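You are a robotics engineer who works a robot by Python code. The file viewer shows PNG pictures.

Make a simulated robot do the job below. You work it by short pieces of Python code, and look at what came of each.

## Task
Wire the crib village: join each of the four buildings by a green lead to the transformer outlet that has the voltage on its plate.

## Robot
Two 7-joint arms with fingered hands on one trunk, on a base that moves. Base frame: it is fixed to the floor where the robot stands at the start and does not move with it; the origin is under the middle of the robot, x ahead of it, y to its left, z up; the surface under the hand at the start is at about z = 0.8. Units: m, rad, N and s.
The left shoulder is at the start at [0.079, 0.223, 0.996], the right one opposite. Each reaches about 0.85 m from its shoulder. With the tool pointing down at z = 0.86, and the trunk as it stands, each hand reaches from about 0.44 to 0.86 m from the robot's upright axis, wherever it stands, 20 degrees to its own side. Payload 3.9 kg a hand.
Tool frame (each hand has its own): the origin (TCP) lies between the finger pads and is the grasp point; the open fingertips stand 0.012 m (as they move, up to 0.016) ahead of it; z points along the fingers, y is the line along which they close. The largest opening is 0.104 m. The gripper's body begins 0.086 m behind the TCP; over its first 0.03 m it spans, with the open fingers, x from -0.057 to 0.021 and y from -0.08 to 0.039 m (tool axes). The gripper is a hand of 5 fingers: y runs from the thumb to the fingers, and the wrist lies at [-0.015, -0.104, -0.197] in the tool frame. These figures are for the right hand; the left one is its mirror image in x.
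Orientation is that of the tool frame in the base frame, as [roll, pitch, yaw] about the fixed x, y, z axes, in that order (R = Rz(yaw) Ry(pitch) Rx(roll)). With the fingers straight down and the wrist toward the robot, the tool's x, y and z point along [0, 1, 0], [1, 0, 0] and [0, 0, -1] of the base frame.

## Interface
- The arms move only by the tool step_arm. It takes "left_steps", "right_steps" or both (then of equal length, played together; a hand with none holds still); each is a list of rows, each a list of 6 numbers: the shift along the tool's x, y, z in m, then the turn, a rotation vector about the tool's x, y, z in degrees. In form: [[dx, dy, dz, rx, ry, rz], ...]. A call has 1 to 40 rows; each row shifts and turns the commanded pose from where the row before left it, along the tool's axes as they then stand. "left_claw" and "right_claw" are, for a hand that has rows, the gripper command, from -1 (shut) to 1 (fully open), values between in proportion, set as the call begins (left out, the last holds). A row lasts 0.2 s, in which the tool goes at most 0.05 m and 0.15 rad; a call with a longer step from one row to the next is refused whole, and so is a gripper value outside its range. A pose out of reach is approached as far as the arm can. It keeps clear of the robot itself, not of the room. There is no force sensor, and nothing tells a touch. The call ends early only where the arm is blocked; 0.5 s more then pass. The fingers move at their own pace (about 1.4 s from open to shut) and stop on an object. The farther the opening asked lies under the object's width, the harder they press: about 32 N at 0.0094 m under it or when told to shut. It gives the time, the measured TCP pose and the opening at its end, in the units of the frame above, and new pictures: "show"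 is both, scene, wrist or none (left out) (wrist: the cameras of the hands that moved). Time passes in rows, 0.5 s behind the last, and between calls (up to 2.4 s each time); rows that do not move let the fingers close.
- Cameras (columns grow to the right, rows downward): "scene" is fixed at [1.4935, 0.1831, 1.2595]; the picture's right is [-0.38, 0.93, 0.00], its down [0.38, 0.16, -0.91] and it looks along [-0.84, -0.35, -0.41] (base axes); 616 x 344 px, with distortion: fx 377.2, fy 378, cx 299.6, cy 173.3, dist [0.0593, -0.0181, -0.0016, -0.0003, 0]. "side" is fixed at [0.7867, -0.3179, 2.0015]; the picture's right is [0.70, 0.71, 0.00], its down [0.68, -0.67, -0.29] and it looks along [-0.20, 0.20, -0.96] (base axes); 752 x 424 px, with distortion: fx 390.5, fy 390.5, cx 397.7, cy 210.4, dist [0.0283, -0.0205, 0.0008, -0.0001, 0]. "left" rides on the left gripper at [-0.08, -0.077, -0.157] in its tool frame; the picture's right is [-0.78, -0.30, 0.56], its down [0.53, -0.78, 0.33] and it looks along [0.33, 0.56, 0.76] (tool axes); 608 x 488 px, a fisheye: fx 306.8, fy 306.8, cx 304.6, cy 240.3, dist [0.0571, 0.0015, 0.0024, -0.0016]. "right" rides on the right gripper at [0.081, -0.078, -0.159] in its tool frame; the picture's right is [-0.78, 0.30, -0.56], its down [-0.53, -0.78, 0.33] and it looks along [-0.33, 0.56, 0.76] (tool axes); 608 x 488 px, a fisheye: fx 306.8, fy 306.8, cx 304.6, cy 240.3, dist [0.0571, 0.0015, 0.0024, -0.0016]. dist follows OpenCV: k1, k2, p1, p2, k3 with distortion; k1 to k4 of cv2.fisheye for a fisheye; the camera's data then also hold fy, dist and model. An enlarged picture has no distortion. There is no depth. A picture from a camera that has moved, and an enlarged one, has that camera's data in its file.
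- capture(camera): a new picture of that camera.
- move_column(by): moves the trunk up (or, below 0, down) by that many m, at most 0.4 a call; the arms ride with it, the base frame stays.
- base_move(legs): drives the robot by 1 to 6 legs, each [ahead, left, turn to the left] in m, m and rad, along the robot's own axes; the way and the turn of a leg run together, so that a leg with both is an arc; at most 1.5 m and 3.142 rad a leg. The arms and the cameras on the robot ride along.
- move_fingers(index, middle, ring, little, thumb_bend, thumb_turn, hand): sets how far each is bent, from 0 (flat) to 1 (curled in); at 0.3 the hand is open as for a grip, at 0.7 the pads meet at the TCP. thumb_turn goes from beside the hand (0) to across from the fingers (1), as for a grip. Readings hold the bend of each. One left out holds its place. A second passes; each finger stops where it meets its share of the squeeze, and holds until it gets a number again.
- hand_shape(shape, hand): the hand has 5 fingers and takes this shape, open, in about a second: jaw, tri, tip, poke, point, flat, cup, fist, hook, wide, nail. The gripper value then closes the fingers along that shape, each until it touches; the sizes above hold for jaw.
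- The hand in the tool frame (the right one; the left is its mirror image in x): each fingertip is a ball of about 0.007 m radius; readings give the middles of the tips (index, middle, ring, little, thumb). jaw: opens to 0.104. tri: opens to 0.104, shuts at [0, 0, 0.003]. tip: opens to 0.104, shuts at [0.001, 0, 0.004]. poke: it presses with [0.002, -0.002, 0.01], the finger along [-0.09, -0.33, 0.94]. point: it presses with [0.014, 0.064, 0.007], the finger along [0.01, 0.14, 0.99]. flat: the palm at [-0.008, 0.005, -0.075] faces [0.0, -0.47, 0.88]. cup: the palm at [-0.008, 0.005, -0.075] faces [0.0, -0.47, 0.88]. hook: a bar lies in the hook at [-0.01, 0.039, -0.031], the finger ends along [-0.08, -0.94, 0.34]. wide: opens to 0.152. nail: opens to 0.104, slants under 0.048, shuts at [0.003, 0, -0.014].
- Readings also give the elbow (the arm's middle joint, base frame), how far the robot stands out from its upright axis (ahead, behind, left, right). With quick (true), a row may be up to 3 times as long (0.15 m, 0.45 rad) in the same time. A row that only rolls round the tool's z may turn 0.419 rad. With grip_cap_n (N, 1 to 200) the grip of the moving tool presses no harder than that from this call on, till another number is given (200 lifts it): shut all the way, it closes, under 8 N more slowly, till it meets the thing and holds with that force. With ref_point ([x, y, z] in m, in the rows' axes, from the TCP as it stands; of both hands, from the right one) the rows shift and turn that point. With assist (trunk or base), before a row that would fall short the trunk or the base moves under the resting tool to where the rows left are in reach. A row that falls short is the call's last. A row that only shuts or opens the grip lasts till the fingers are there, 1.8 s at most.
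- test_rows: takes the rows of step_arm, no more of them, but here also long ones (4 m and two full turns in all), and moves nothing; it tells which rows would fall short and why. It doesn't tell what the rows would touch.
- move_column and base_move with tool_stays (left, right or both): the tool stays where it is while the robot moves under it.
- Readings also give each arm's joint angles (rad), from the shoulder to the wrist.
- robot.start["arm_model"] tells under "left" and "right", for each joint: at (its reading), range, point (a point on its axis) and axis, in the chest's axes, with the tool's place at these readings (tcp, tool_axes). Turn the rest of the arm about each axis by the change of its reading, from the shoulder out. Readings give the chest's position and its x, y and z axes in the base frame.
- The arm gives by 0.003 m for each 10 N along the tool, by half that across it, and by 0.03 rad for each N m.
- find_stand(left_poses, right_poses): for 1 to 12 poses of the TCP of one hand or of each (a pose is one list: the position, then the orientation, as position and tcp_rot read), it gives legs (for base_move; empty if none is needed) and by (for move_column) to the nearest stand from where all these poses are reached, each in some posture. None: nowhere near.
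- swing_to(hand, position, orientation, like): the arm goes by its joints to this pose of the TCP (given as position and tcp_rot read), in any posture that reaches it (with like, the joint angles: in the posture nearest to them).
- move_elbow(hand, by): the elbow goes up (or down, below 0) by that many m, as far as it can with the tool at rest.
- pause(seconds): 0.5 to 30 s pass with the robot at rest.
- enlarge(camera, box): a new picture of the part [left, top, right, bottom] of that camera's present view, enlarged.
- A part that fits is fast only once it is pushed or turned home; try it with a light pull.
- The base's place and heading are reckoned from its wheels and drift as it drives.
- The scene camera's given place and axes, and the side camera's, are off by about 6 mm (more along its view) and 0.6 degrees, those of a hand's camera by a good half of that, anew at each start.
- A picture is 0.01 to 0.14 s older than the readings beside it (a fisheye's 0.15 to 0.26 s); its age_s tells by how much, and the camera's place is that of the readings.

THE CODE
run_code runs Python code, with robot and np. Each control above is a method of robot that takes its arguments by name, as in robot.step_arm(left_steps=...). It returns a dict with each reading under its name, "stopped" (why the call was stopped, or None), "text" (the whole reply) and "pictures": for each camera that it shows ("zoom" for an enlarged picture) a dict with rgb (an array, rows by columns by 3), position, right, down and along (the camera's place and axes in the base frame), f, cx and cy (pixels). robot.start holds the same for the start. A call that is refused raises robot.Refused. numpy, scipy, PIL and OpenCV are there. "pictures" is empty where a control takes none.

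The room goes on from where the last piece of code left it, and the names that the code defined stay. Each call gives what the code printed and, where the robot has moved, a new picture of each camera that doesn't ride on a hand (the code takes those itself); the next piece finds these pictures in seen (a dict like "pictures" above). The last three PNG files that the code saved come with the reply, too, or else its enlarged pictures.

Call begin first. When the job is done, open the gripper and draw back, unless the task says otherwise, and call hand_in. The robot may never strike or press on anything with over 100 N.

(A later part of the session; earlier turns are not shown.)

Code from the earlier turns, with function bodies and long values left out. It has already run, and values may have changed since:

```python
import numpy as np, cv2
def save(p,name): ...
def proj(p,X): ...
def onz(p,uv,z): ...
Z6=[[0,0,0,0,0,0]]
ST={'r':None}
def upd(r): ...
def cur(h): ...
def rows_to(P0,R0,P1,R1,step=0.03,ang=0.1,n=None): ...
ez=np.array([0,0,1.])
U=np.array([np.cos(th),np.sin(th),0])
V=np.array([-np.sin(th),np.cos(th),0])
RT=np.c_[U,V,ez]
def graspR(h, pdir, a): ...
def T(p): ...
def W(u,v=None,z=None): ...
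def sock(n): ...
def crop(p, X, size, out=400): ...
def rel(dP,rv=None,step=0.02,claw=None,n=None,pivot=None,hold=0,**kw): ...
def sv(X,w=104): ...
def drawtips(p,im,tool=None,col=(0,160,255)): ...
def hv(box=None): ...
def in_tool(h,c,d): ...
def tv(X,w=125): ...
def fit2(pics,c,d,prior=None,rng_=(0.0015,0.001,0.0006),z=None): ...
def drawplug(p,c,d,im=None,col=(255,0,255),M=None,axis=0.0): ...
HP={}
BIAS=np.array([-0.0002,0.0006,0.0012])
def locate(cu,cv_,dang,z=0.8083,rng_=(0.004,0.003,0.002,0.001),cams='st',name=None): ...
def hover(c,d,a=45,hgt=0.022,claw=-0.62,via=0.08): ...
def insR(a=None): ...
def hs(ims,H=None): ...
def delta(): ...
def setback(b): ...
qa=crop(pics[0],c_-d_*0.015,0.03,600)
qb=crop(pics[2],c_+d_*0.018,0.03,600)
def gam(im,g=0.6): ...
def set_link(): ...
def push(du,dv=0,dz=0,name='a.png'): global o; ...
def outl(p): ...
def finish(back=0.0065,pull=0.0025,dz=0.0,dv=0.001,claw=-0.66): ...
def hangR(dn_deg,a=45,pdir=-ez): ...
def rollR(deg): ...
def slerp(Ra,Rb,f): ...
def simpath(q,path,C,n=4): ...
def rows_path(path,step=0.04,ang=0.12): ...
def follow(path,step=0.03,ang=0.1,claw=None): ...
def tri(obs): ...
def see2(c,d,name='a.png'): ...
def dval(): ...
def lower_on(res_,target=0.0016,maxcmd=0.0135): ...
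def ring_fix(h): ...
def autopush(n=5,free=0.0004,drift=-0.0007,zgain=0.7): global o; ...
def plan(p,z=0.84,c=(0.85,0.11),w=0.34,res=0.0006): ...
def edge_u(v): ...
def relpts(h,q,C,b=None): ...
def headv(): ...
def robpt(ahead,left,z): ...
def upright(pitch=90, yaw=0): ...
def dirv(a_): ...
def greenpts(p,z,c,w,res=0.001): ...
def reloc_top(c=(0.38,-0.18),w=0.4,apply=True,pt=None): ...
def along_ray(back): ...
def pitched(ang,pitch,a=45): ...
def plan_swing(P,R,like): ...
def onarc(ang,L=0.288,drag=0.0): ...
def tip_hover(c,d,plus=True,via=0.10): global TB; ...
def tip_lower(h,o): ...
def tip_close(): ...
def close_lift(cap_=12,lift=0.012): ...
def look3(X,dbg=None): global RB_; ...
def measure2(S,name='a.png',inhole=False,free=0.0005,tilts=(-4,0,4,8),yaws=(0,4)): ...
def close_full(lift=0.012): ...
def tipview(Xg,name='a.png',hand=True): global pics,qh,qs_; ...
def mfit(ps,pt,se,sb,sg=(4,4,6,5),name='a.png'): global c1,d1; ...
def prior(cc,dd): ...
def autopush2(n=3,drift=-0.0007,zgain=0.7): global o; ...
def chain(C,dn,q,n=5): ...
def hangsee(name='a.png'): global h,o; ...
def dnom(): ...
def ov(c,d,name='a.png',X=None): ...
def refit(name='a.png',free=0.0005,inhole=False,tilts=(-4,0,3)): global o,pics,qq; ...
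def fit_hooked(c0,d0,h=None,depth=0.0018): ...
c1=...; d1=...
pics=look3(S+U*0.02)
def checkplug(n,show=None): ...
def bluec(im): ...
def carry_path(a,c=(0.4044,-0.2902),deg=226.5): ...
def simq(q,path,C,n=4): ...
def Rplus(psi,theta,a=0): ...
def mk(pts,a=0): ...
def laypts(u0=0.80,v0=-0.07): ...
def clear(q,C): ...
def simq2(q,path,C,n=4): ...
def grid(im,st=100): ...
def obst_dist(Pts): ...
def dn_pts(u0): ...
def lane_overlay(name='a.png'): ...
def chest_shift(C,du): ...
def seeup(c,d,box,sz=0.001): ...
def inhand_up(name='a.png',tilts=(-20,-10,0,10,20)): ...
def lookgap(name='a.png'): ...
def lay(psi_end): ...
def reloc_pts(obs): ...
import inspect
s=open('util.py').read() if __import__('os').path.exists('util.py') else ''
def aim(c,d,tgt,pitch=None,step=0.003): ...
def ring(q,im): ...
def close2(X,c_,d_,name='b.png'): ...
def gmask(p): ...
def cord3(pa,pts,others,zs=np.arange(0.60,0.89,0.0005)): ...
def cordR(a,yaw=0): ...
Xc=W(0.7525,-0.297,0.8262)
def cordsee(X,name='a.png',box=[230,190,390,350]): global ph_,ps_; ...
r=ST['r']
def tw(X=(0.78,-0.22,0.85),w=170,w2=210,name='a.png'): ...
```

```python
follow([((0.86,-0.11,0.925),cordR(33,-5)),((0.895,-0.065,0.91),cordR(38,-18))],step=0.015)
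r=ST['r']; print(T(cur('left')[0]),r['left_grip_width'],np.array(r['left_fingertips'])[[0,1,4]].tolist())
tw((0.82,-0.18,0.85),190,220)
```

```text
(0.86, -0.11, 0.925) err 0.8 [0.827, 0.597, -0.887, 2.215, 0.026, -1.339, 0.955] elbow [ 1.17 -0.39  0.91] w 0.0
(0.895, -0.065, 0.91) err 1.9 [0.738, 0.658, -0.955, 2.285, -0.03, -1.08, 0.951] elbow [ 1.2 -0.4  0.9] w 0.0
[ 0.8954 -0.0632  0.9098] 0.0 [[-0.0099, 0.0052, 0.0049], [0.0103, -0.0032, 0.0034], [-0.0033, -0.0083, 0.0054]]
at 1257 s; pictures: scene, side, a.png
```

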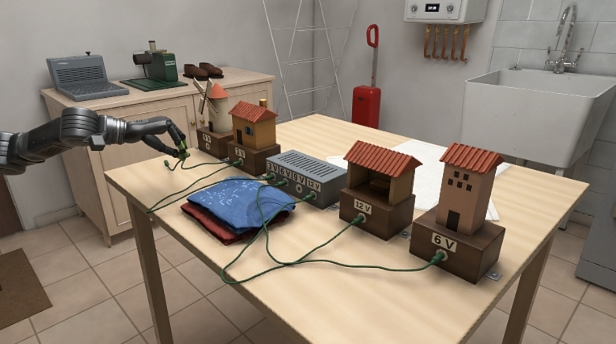

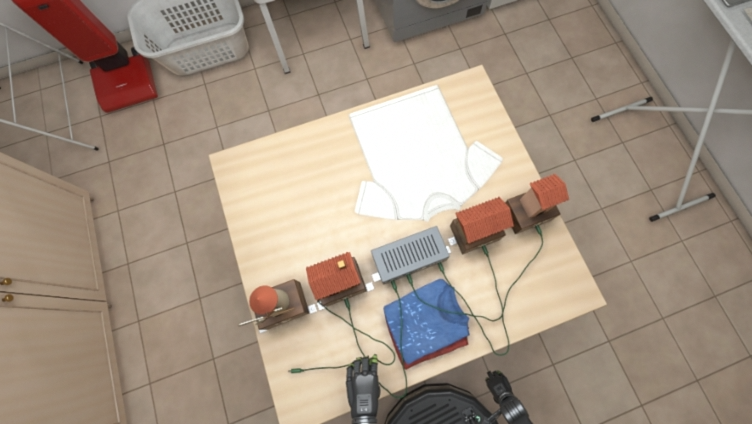

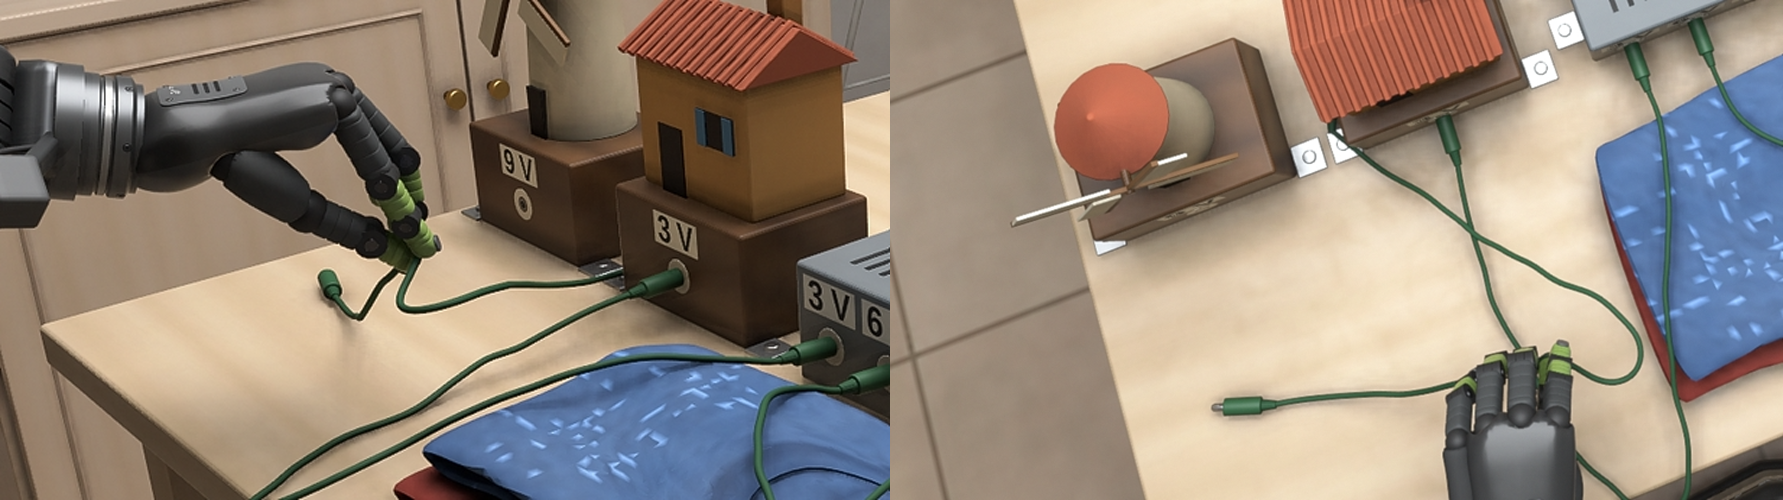

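```python
pth=[((0.93,-0.06,0.895),cordR(33,-25)),((0.965,-0.06,0.875),cordR(28,-32))]
rows,ends=rows_path(pth,0.02,0.1); t_=robot.test_rows(left_steps=rows)['text']; print(t_)
if t_.startswith('every'):
    follow(pth,step=0.012)
    r=ST['r']; print(T(cur('left')[0]),r['left_grip_width'],np.array(r['left_fingertips'])[[0,1,4]].tolist())
    tw((0.84,-0.16,0.84),200,220)
```

```text
every row is in reach
left fingertips at the last pose, as now bent (base frame): [[0.844, -0.452, 0.872], [0.832, -0.471, 0.87], [0.818, -0.479, 0.874], [0.808, -0.492, 0.887], [0.845, -0.465, 0.867]]
(0.93, -0.06, 0.895) err 0.9 [0.745, 0.737, -0.977, 2.351, 0.127, -1.059, 0.894] elbow [ 1.21 -0.42  0.91] w 0.0
(0.965, -0.06, 0.875) err 1.3 [0.766, 0.843, -1.03, 2.395, 0.272, -0.96, 0.836] elbow [ 1.22 -0.45  0.93] w 0.0
[ 0.9642 -0.0609  0.8746] 0.0 [[-0.0088, 0.0039, 0.0046], [0.0103, -0.0032, 0.0034], [-0.0033, -0.0083, 0.0054]]
at 1259 s; pictures: scene, side, a.png
```

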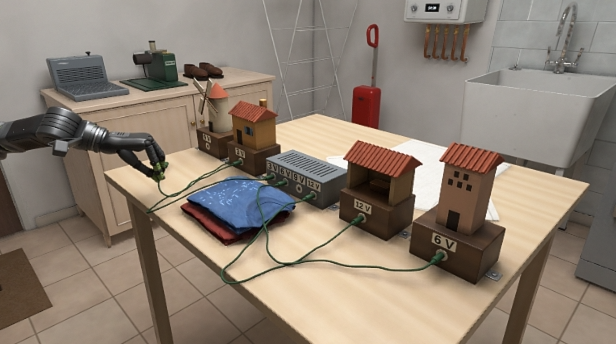

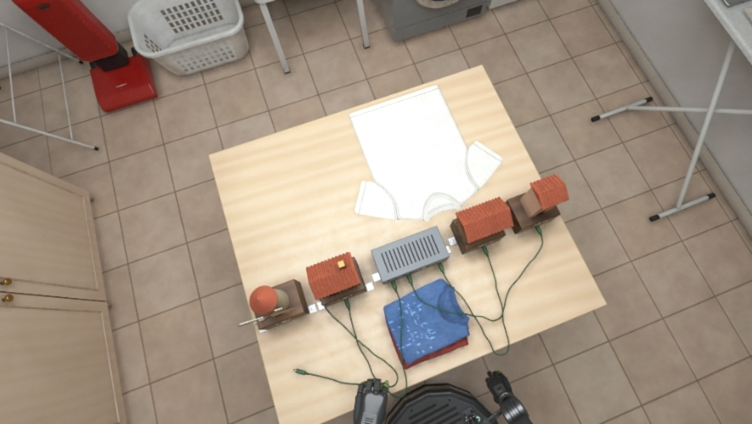

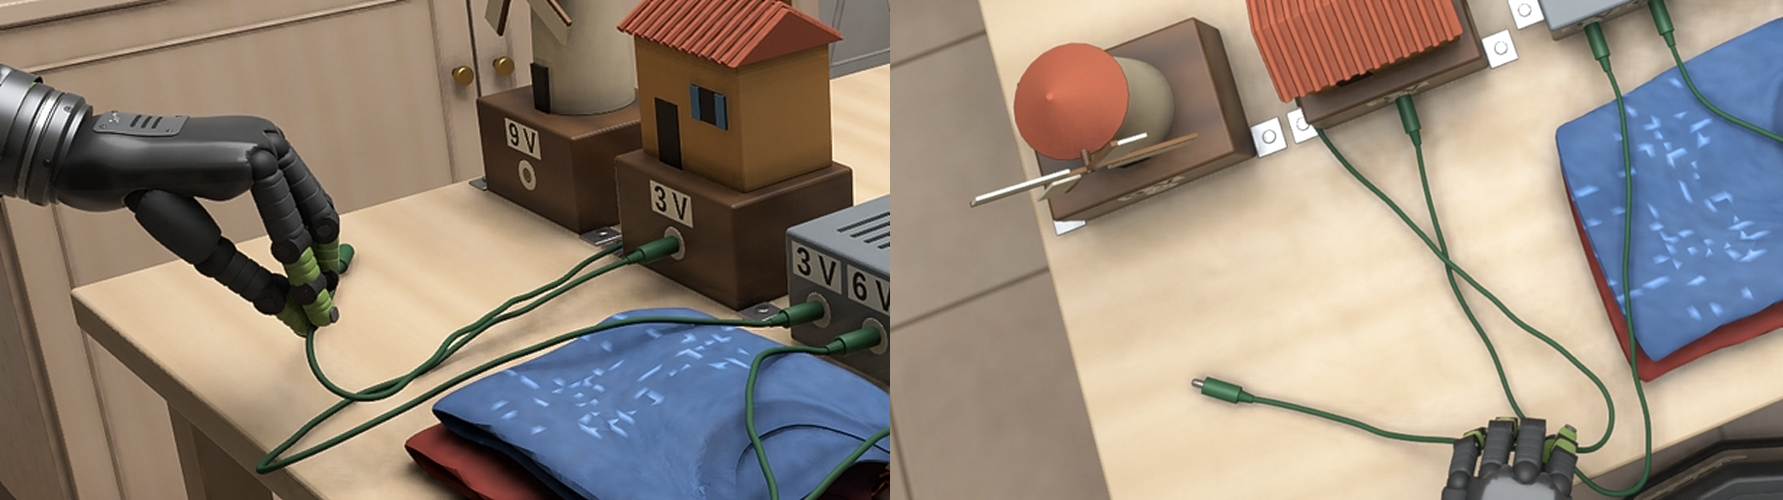

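```python
follow([((0.955,-0.065,0.832),cordR(25,-32))],step=0.01)
r=upd(robot.step_arm(left_steps=Z6,left_claw=-0.5)); print(r['left_grip_width'])
rel(ez*0.03,step=0.01); 
follow([((0.92,-0.12,0.95),cordR(30,-10))],step=0.03)
tw((0.84,-0.16,0.84),200,220)
```

```text
(0.955, -0.065, 0.832) err 0.8 [0.723, 0.826, -1.063, 2.297, 0.248, -0.899, 0.803] elbow [ 1.23 -0.44  0.92] w 0.0
0.0269
(0.92, -0.12, 0.95) err 1.4 [0.897, 0.764, -0.89, 2.424, 0.243, -1.398, 0.99] elbow [ 1.19 -0.43  0.94] w 0.0275
at 1265 s; pictures: scene, side, a.png
```

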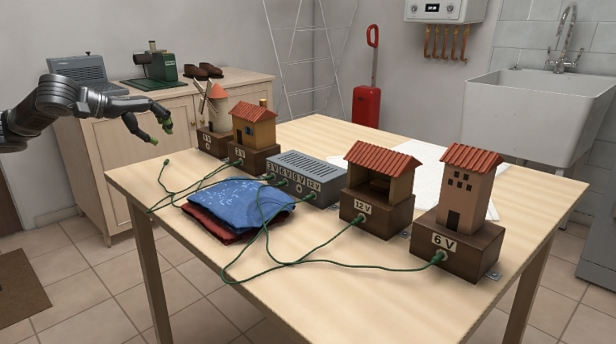

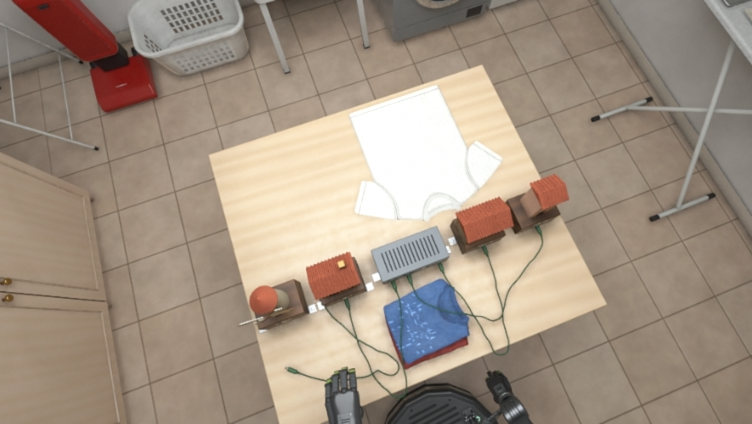

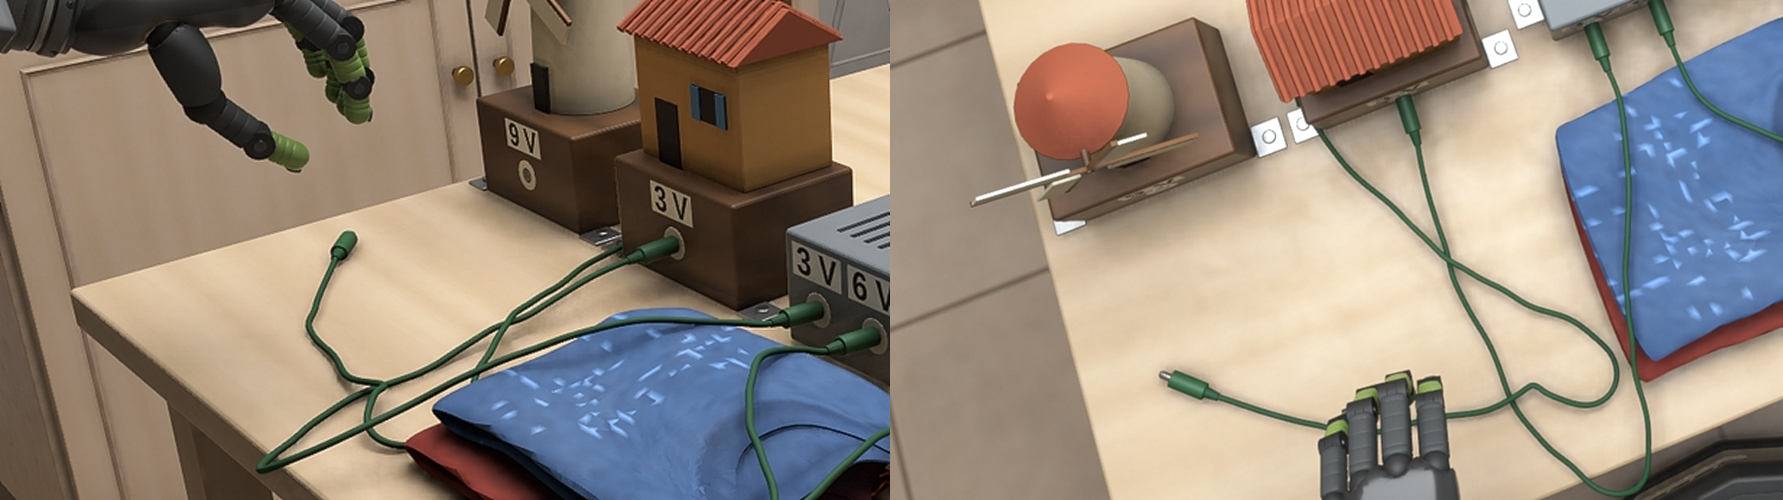

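```python
pt_=tv(W(0.80,-0.16,0.84),220); k=pt_['rgb'].shape[0]/500
a_=T(onz(pt_,((1186-891)*k,384*k),0.8083)); b_=T(onz(pt_,((1162-891)*k,373*k),0.8083)); ang=np.degrees(np.arctan2(b_[1]-a_[1],b_[0]-a_[0]))%360; print(a_,ang)
c,d=locate(a_[0],a_[1],ang,cams='st',name='b.png')
upd(robot.hand_shape(shape='nail',hand='left'))
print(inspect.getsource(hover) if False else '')
for n in ['descend','drop_probe','inhand','dval','pinch_off']:
    i=s.find('def '+n+'('); j=s.find('\ndef ',i+5); print(s[i:j] if i>=0 else n+' none')
```

```text
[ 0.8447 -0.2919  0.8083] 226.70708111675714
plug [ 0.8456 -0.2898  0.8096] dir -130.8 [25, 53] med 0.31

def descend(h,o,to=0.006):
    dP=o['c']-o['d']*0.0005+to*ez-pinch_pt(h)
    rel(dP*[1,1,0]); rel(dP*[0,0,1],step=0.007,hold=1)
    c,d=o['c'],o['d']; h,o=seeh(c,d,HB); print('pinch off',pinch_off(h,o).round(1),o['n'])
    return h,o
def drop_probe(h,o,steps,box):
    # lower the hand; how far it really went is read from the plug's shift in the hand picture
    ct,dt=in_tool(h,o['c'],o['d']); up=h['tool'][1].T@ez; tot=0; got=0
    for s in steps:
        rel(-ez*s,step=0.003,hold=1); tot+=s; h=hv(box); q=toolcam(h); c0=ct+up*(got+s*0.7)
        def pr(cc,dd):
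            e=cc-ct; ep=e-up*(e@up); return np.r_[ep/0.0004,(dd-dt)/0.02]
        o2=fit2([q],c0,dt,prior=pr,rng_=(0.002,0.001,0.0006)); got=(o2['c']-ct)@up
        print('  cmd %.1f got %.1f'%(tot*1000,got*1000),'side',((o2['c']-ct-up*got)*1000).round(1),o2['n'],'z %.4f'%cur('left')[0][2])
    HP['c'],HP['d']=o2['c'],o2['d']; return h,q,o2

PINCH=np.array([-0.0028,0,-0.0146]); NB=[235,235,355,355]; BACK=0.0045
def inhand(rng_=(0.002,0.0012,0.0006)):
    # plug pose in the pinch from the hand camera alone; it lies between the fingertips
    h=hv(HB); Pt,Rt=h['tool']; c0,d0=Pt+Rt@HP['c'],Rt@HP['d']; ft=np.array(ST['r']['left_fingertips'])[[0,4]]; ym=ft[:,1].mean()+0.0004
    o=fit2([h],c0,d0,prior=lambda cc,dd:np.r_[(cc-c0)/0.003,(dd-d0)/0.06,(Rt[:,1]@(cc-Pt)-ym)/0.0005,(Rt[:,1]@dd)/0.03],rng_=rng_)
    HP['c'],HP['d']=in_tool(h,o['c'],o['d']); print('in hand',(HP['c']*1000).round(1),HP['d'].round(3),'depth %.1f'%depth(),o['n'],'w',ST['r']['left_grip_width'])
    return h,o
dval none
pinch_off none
at 1266 s; pictures: scene, side, b.png
```

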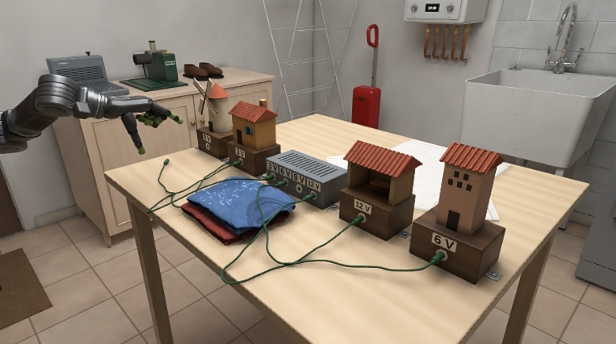

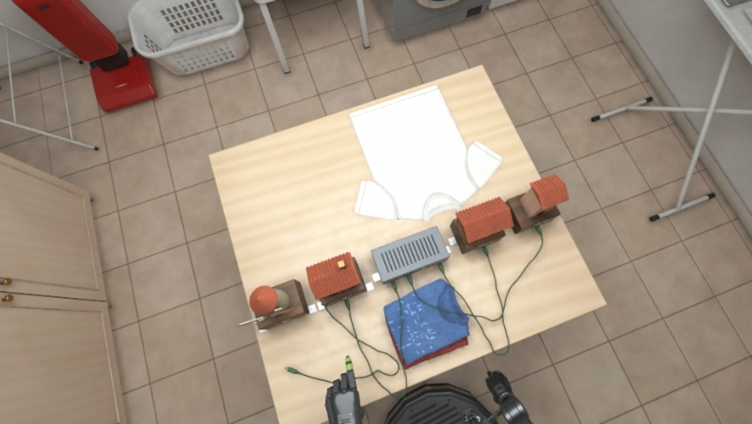

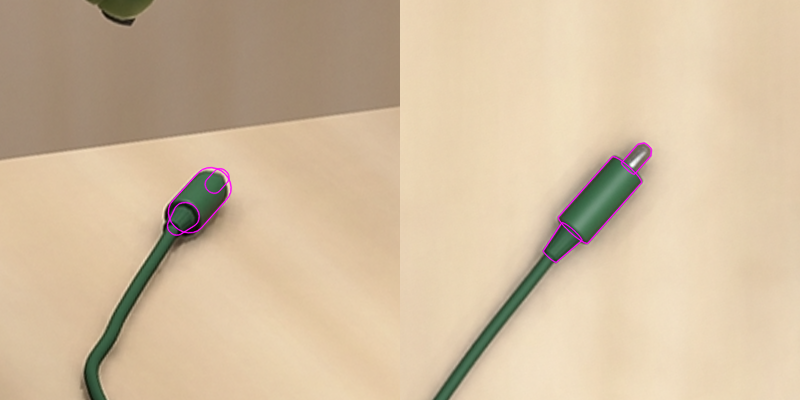

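```python
dh=np.array([d[0],d[1],0]); dh/=np.linalg.norm(dh); Rg=graspR('left',dh,46)
pth=[((0.88,-0.22,0.96),cordR(25,20)),((0.85,-0.28,0.93),Rg)]
rows,ends=rows_path(pth+[((0.845,-0.29,0.81),Rg),((0.82,-0.27,0.85),insR(44.5)),((0.735,-0.262,0.826),insR(44.5))],0.05,0.15); t_=robot.test_rows(left_steps=rows)['text']; print(t_[:300])
if t_.startswith('every'):
    follow(pth,claw=-0.62)
    res_=hover(c,d,46,via=0.06)
```

```text
every row is in reach
left fingertips at the last pose, as now bent (base frame): [[0.572, -0.508, 0.825], [0.575, -0.576, 0.866], [0.568, -0.578, 0.883], [0.563, -0.578, 0.894], [0.528, -0.619, 0.825]]
(0.88, -0.22, 0.96) err 1.5 [0.984, 0.696, -0.822, 2.253, 0.176, -1.792, 1.119] elbow [ 1.16 -0.41  0.95] w 0.0243
(0.85, -0.28, 0.93) err 0.5 [1.161, 0.99, -1.061, 2.11, 0.531, -1.237, 0.014] elbow [ 1.2  -0.48  1.02] w 0.0197
left at [ 0.6378 -0.6365  0.8612] err [-1.0035 -0.9273 -0.2626] ang [-0.16 -0.01  0.35] w 0.0197 q [1.044, 1.0, -1.127, 2.019, 0.386, -1.075, 0.08]
left at [ 0.6384 -0.6342  0.8248] err [-0.4035  1.3727  1.3374] ang [-0.13 -0.06 -0.17] w 0.0197 q [0.969, 0.979, -1.147, 1.976, 0.293, -1.009, 0.117]
apparent shift [ 0.9 -0.3 -2.6] [24] pinch off [-5.7  2.8 25.6]
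at 1273 s; pictures: scene, side, a.png
```

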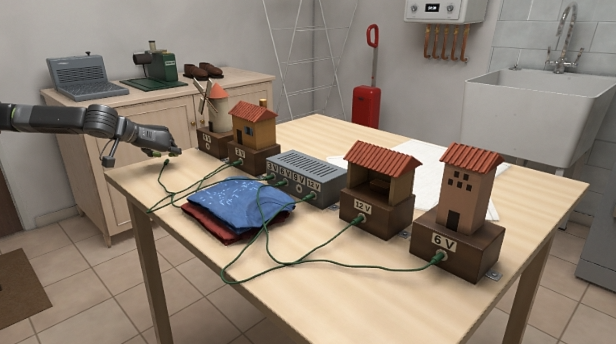

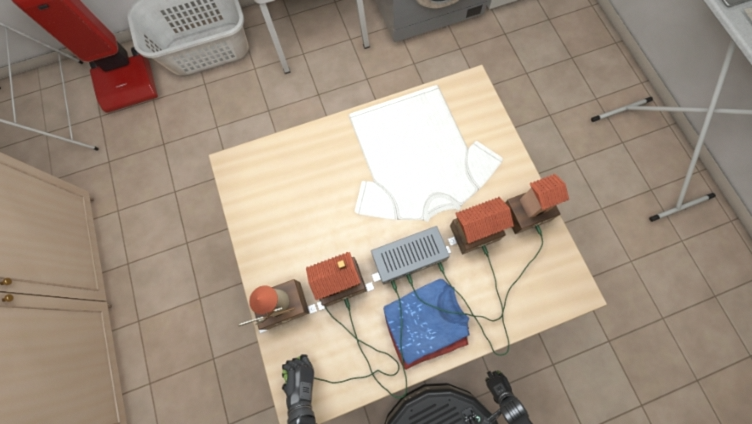

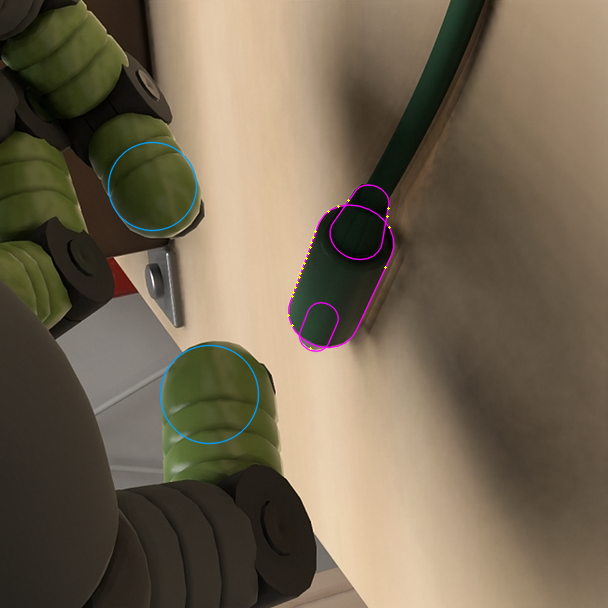

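```python
h=lower_on(res_)
def showhand(h,name='a.png'):
    Pt,Rt=h['tool']; c_,d_=Pt+Rt@HP['c'],Rt@HP['d']; hq=dict(h); hq['rgb']=gam(h['rgb'],0.5)
    save(np.hstack([hq['rgb'],drawtips(hq,drawplug(hq,c_,d_))]),name)
showhand(h); print(HP['c'],HP['d'],ST['r']['left_fingertips'])
```

```text
pinch off [-5.4 -1.1 10.6] [23]
  cmd 3.0 got 3.9 side [ 0.3 -0.6  0.3] [23] z 0.8049
  cmd 3.0 got 3.0 side [ 0.2 -0.5  0.2] [19] z 0.8009
  cmd 1.6 got 1.2 side [-0.   0.3 -0. ] [20] z 0.8006
  cmd 1.0 got 1.0 side [ 0.1 -0.   0.1] [19] z 0.8002
  cmd 1.0 got -0.0 side [0.  0.1 0. ] [19] z 0.8002
  cmd 1.0 got -0.1 side [ 0.2 -0.3  0.2] [20] z 0.8002
delta 2.0 back 6.6 side -0.4 cmd 0.010597418486112214
[ 0.0005  0.     -0.0088] [ 0.6965 -0.0037  0.7175] [[-0.0022, 0.0173, -0.0138], [0.009, -0.0033, -0.0465], [0.0247, -0.0065, -0.0553], [0.0368, -0.0082, -0.0622], [-0.0031, -0.0181, -0.0159]]
at 1279 s; pictures: scene, side, a.png
```

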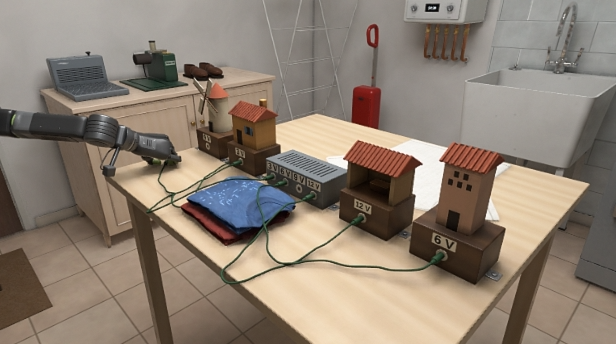

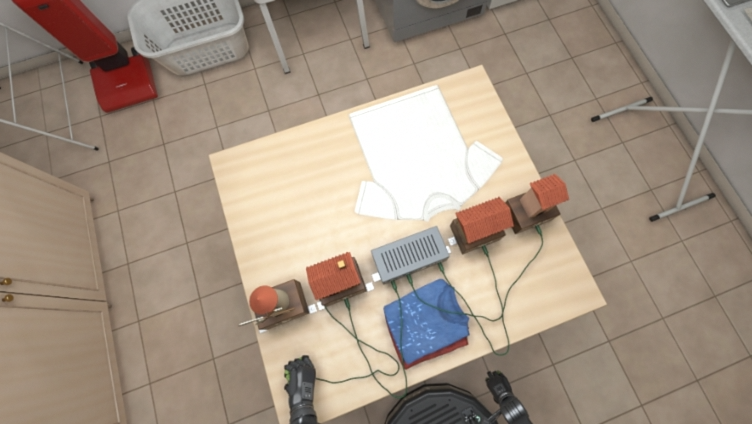

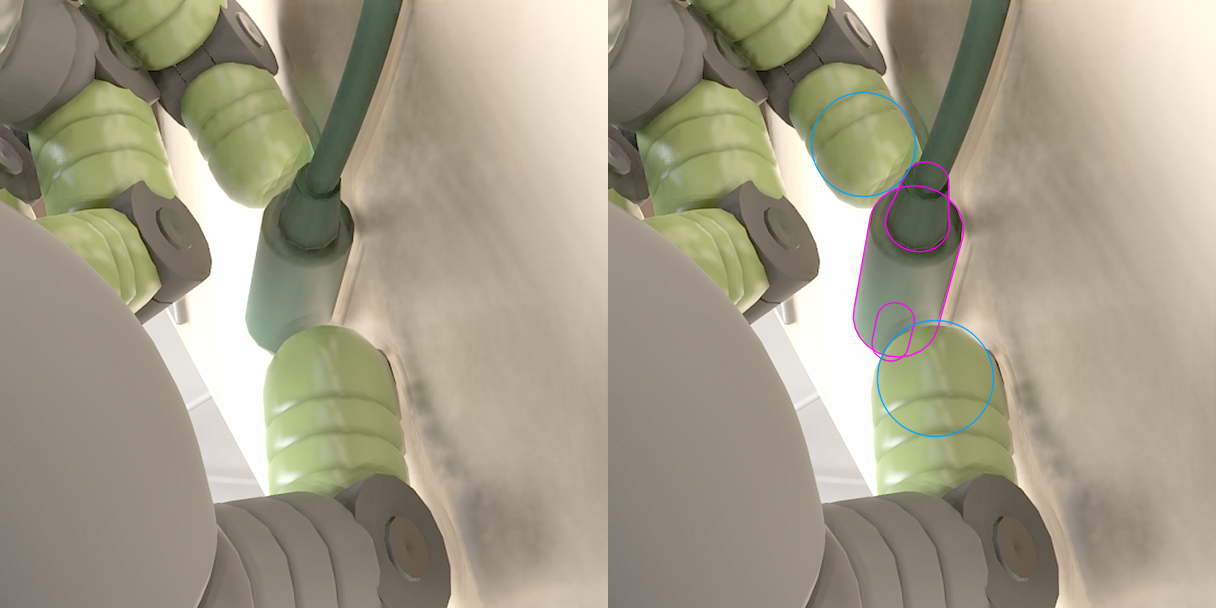

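```python
h,o=close_full(); showhand(h); print(HP['c'],HP['d'])
```

```text
closed 0.0054 [[-0.0041, 0.0091, -0.0126], [-0.003, -0.0136, -0.0152]]
in hand [ 0.9 -1.7 -9. ] [ 0.697 -0.001  0.717] a 46 delta 0.2 sep 22.2 [1] w 0.0046
delta 0.2 back 5.9 side -0.4
[ 0.001  -0.0017 -0.009 ] [ 0.6968 -0.0012  0.7172]
at 1282 s; pictures: scene, side, a.png
```

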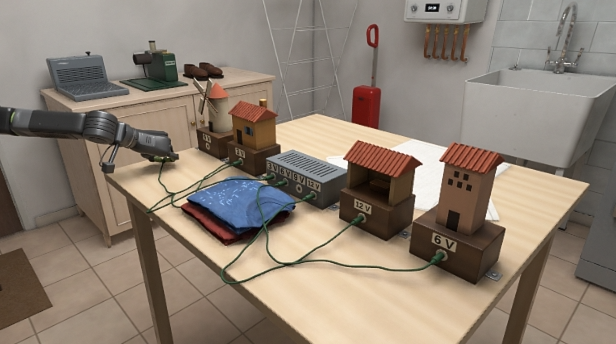

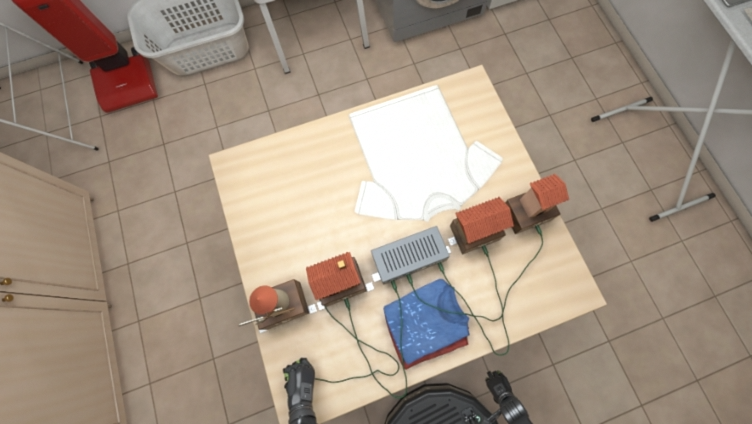

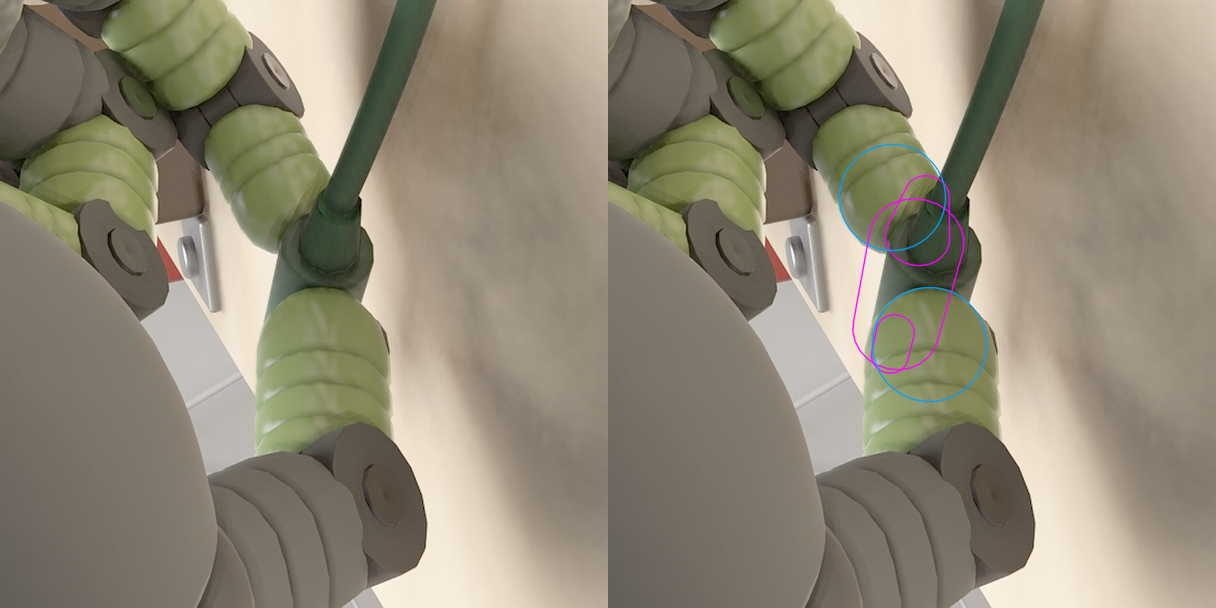

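```python
Pt,Rt=h['tool']; ft=np.array(ST['r']['left_fingertips'])[[0,4]]; ym=ft[:,1].mean()+0.0004; print(ft)
best=None
for dx in (0.0015,0.0025,0.0035):
  for dy in (0,-0.001):
    n_=np.array([HP['d'][2],0,-HP['d'][0]]); c0=Pt+Rt@(np.array([0.001,-0.0017,-0.009])-n_*dx+[0,dy,0]); d0=Rt@np.array([0.70,-0.01,0.714])
    hq=dict(h); hq['rgb']=gam(h['rgb'],0.6)
    k=fit2([hq],c0,d0,prior=lambda cc,dd:np.r_[(cc-c0)/0.002,(dd-d0)/0.06,(Rt[:,1]@(cc-Pt)-ym)/0.0007,(Rt[:,1]@dd)/0.04],rng_=(0.0012,0.0008,0.0005))
    print(k['n'],'%.2f'%k['med'],[(x*1000).round(1) for x in in_tool(h,k['c'],k['d'])])
    if best is None or k['n'][0]>best['n'][0]: best=k
HP['c'],HP['d']=in_tool(h,best['c'],best['d']); print(delta()); showhand(h)
```

```text
[[-0.003   0.0089 -0.0122]
 [-0.003  -0.0132 -0.0147]]
[24] 0.13 [array([ 0.9, -2.6, -5.7]), array([702.2,  -6.3, 711.9])]
[24] 0.14 [array([ 1.1, -3. , -5.8]), array([715.3, -42.8, 697.5])]
[24] 0.12 [array([ 1.2, -2.8, -5.5]), array([716.1, -41.7, 696.7])]
[24] 0.14 [array([ 1.2, -2.8, -5.6]), array([716.4, -43.6, 696.3])]
[22] 0.19 [array([ 0.8, -2.5, -5.7]), array([696.7,   6.2, 717.3])]
[22] 0.15 [array([ 1.1, -2.7, -5.6]), array([709.4, -24.2, 704.4])]
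delta 2.7 back 8.2 side 0.4
at 1282 s; pictures: a.png
```

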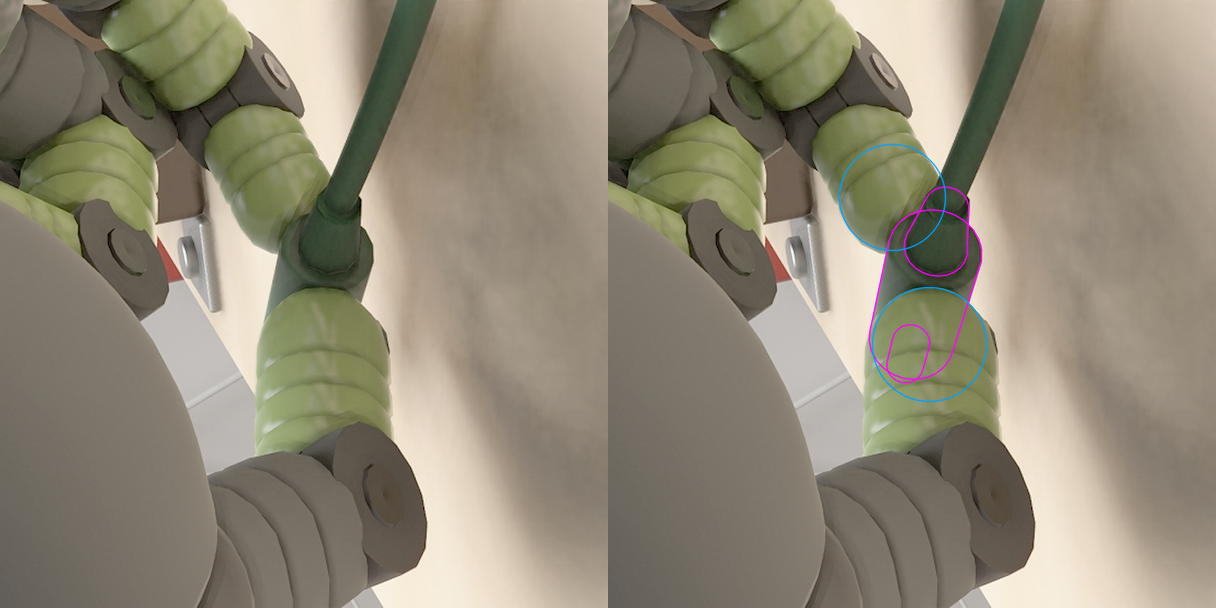

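```python
setback(0.007); S=sock('mill'); Ri=insR(44.5)
Pg=S+U*0.028-RT@BIAS-Ri@HP['c']
P0,R0=cur('left'); rows=rows_to(P0,R0,Pg+U*0.025+ez*0.004,Ri,0.02,0.12)+rows_to(Pg+U*0.025+ez*0.004,Ri,Pg,Ri,0.012,0.1)
print(len(rows)); r=upd(robot.step_arm(left_steps=rows)); print(r['stopped'])
tipview(S+U*0.005)
```

```text
11
None
reg shift [1.  0.6 0.3] rot [ 0.03 -0.01 -0.03] n [293, 0] inl 293 med 0.32
tip rel socket (u,v,z) mm [ 6.58  1.9  -1.81]  yaw 0.5 pitch -0.9
w 0.0045 tcp [ 739.  -260.3  824.7] [[-0.0038, 0.0084, -0.0131], [-0.005, -0.013, -0.0135]] delta 1.6 back 7.9 side 0.3
at 1285 s; pictures: scene, side, a.png
```

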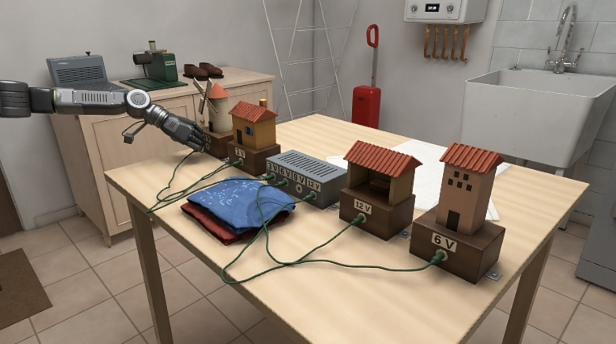

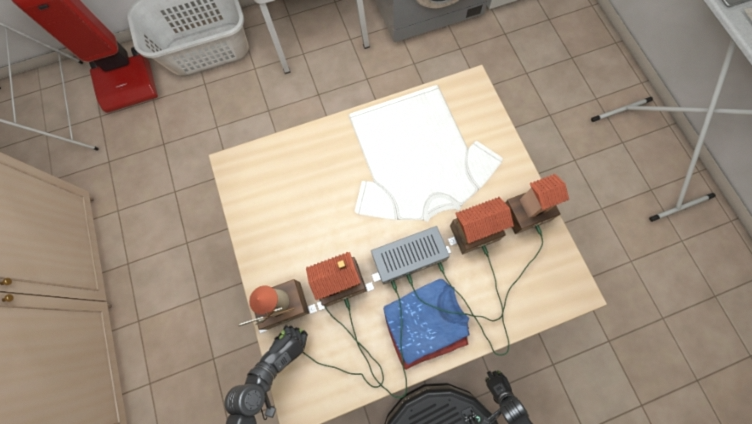

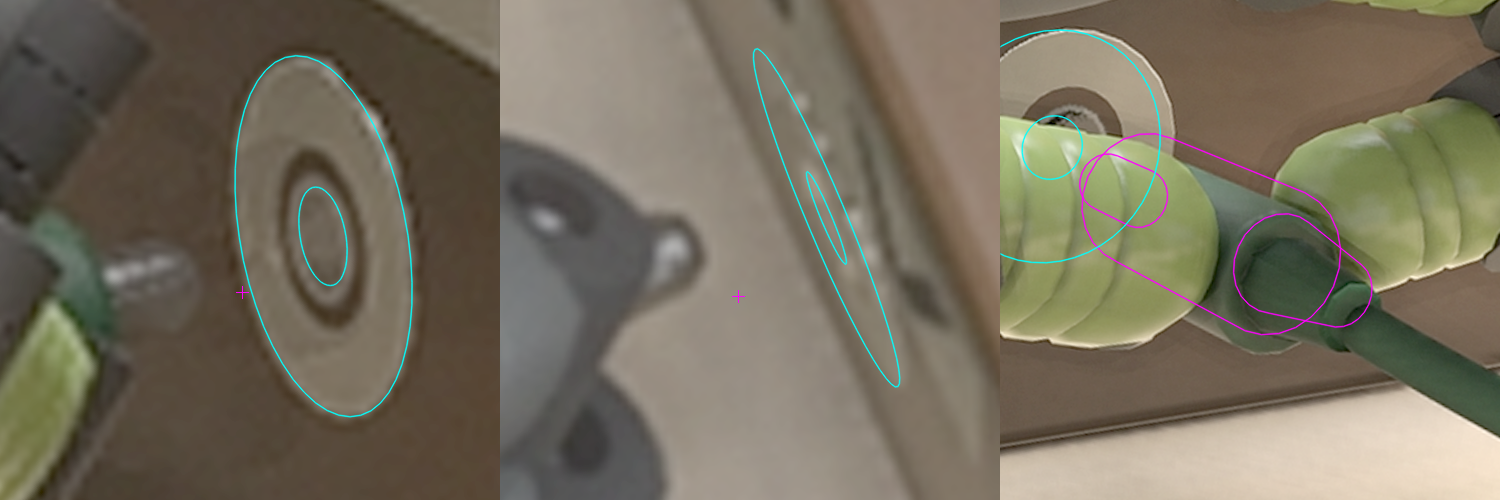

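```python
e=mfit((205,283),(205,250),(357,317),(283,291))
```

```text
res [-0.1  0.1  0.1  0.   0.3  0.8 -0.4 -0.9 -0.  -0.3 -0.3]
tip rel socket (u,v,z) mm [ 7.2 -1.6 -2.3]  yaw 6.3 pitch 1.2
[-0.0012 -0.0039 -0.006 ] [ 0.7249 -0.1063  0.6806] delta 3.1 back 7.4 side 1.6
at 1285 s; pictures: a.png
```

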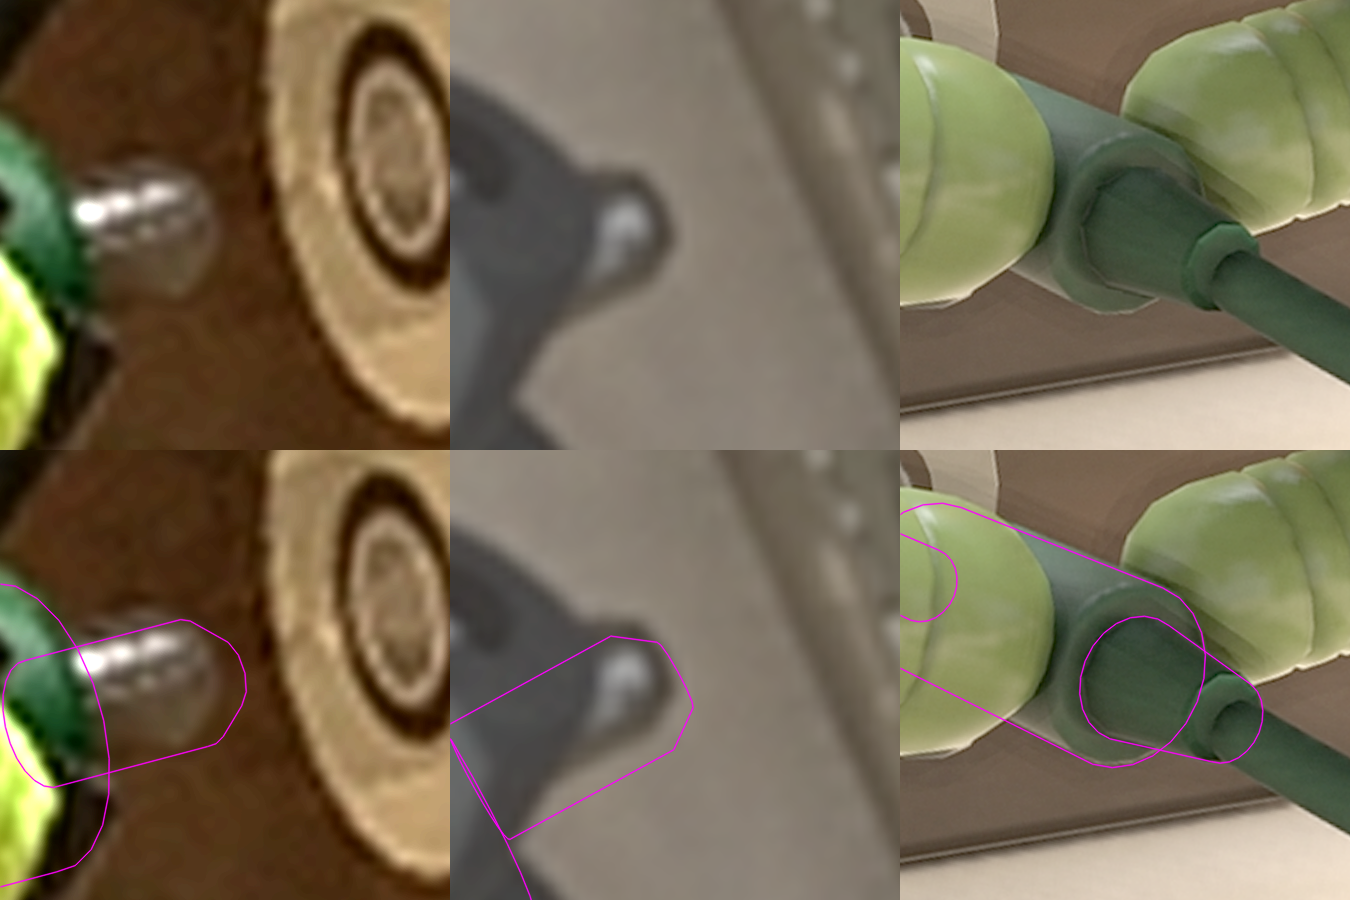

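```python
c1=c1-V*0.0005; HP['c'],HP['d']=in_tool(pics[0],c1,d1)
aim(c1,d1,(2.0,-0.3,0.0),step=0.003)
tipview(S+U*0.002)
Pt,Rt=pics[0]['tool']; c_,d_=Pt+Rt@HP['c'],Rt@HP['d']
def close3(X,name='b.png',sz=0.018,n=600):
    global qa,qb
    qa=crop(pics[1],X,sz,n); qa['rgb']=np.clip((qa['rgb'].astype(float)-22)*3.3,0,255).astype(np.uint8)
    qb=crop(pics[2],X,sz,n); qb['rgb']=np.clip((qb['rgb'].astype(float)-30)*2.3,0,255).astype(np.uint8)
    ims=[]
    for q in (qa,qb):
        im=q['rgb'].copy()
        # outline of a pin that lies on the socket's axis
        ax=proj(q,S+U*0.01)-proj(q,S); nn=np.array([-ax[1],ax[0]])/np.linalg.norm(ax); rr=0.0026*q['f']/((S-q['position'])@q['along'])
        for sg in (-1,1):
            for k in range(0,12,2): cv2.circle(im,tuple(np.round(proj(q,S+U*0.001*k)+sg*nn*rr).astype(int).tolist()),2,(0,255,255),-1)
        cv2.drawMarker(im,tuple(np.round(proj(q,S)).astype(int).tolist()),(0,255,255),cv2.MARKER_CROSS,12,1); ims.append(im)
    save(np.hstack(ims),name)
close3(S+U*0.004)
```

```text
reg shift [ 0.2  0.7 -1.6] rot [-0.06 -0.04  0.04] n [269, 0] inl 269 med 0.27
tip rel socket (u,v,z) mm [ 1.11 -1.72 -0.77]  yaw -0.1 pitch 1.1
w 0.0045 tcp [ 733.5 -261.8  826.2] [[-0.0038, 0.0084, -0.0131], [-0.005, -0.013, -0.0135]] delta 3.1 back 7.5 side 2.1
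at 1286 s; pictures: scene, side, a.png, b.png
```

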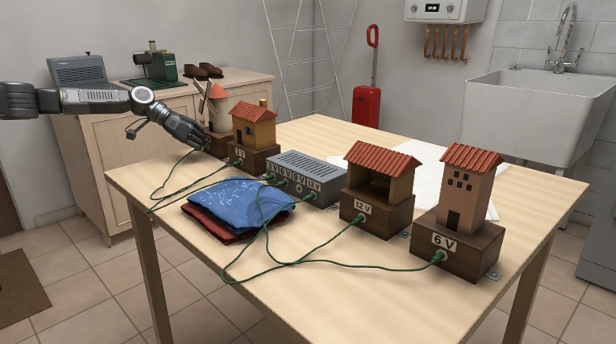

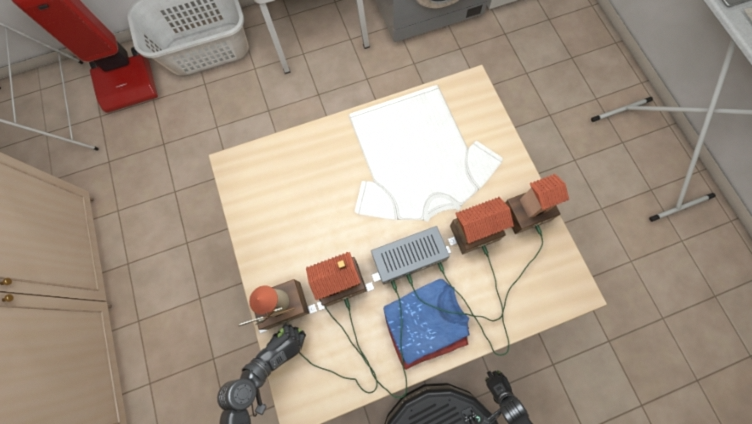

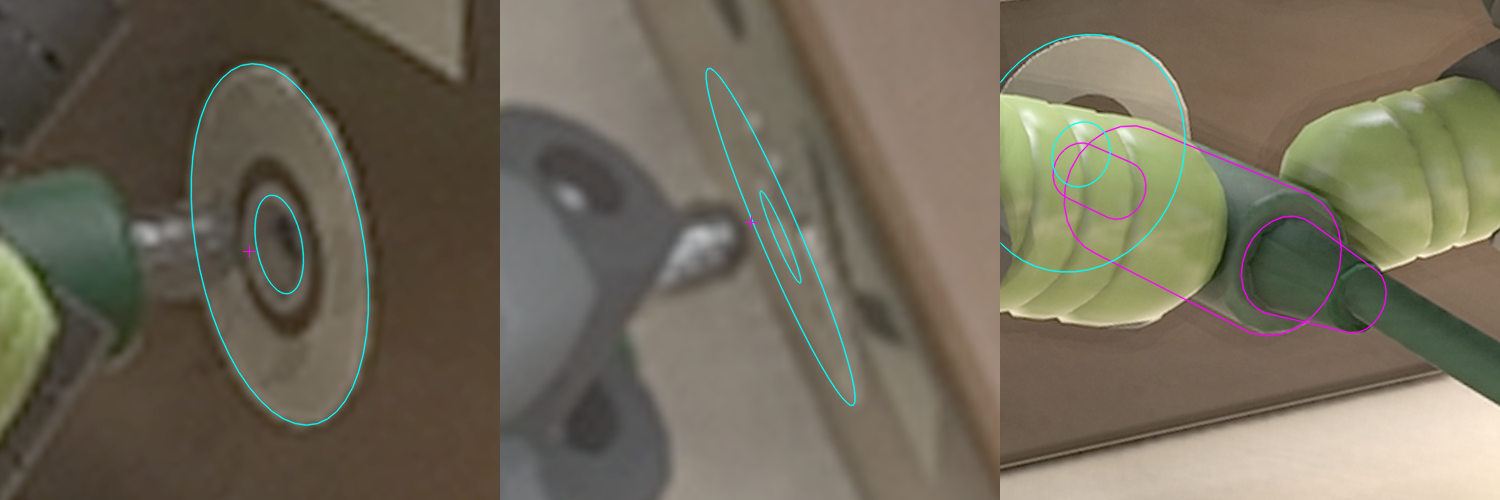

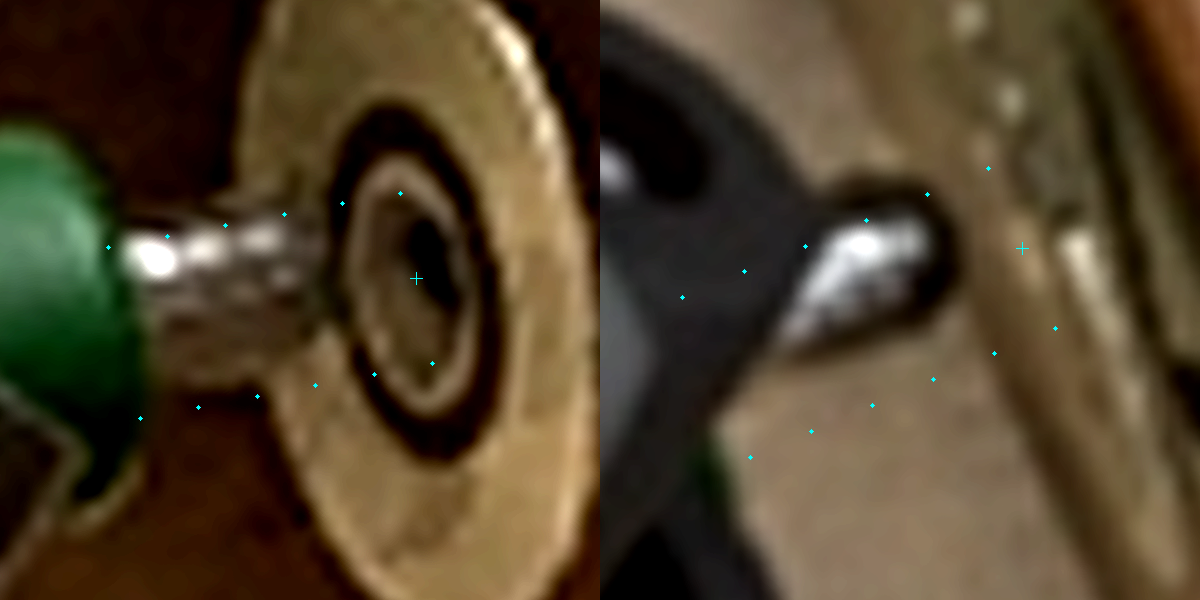

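```python
rel(V*0.0014-U*0.0003,step=0.001,hold=0)
tipview(S+U*0.002); close3(S+U*0.004)
```

```text
reg shift [ 0.   0.  -0.5] rot [ 0.01 -0.02  0.03] n [286, 0] inl 284 med 0.31
tip rel socket (u,v,z) mm [ 1.16 -0.4  -0.  ]  yaw -0.0 pitch 1.1
w 0.0045 tcp [ 733.6 -260.5  827. ] [[-0.0038, 0.0084, -0.0131], [-0.005, -0.013, -0.0135]] delta 3.1 back 7.5 side 2.1
at 1286 s; pictures: scene, side, a.png, b.png
```

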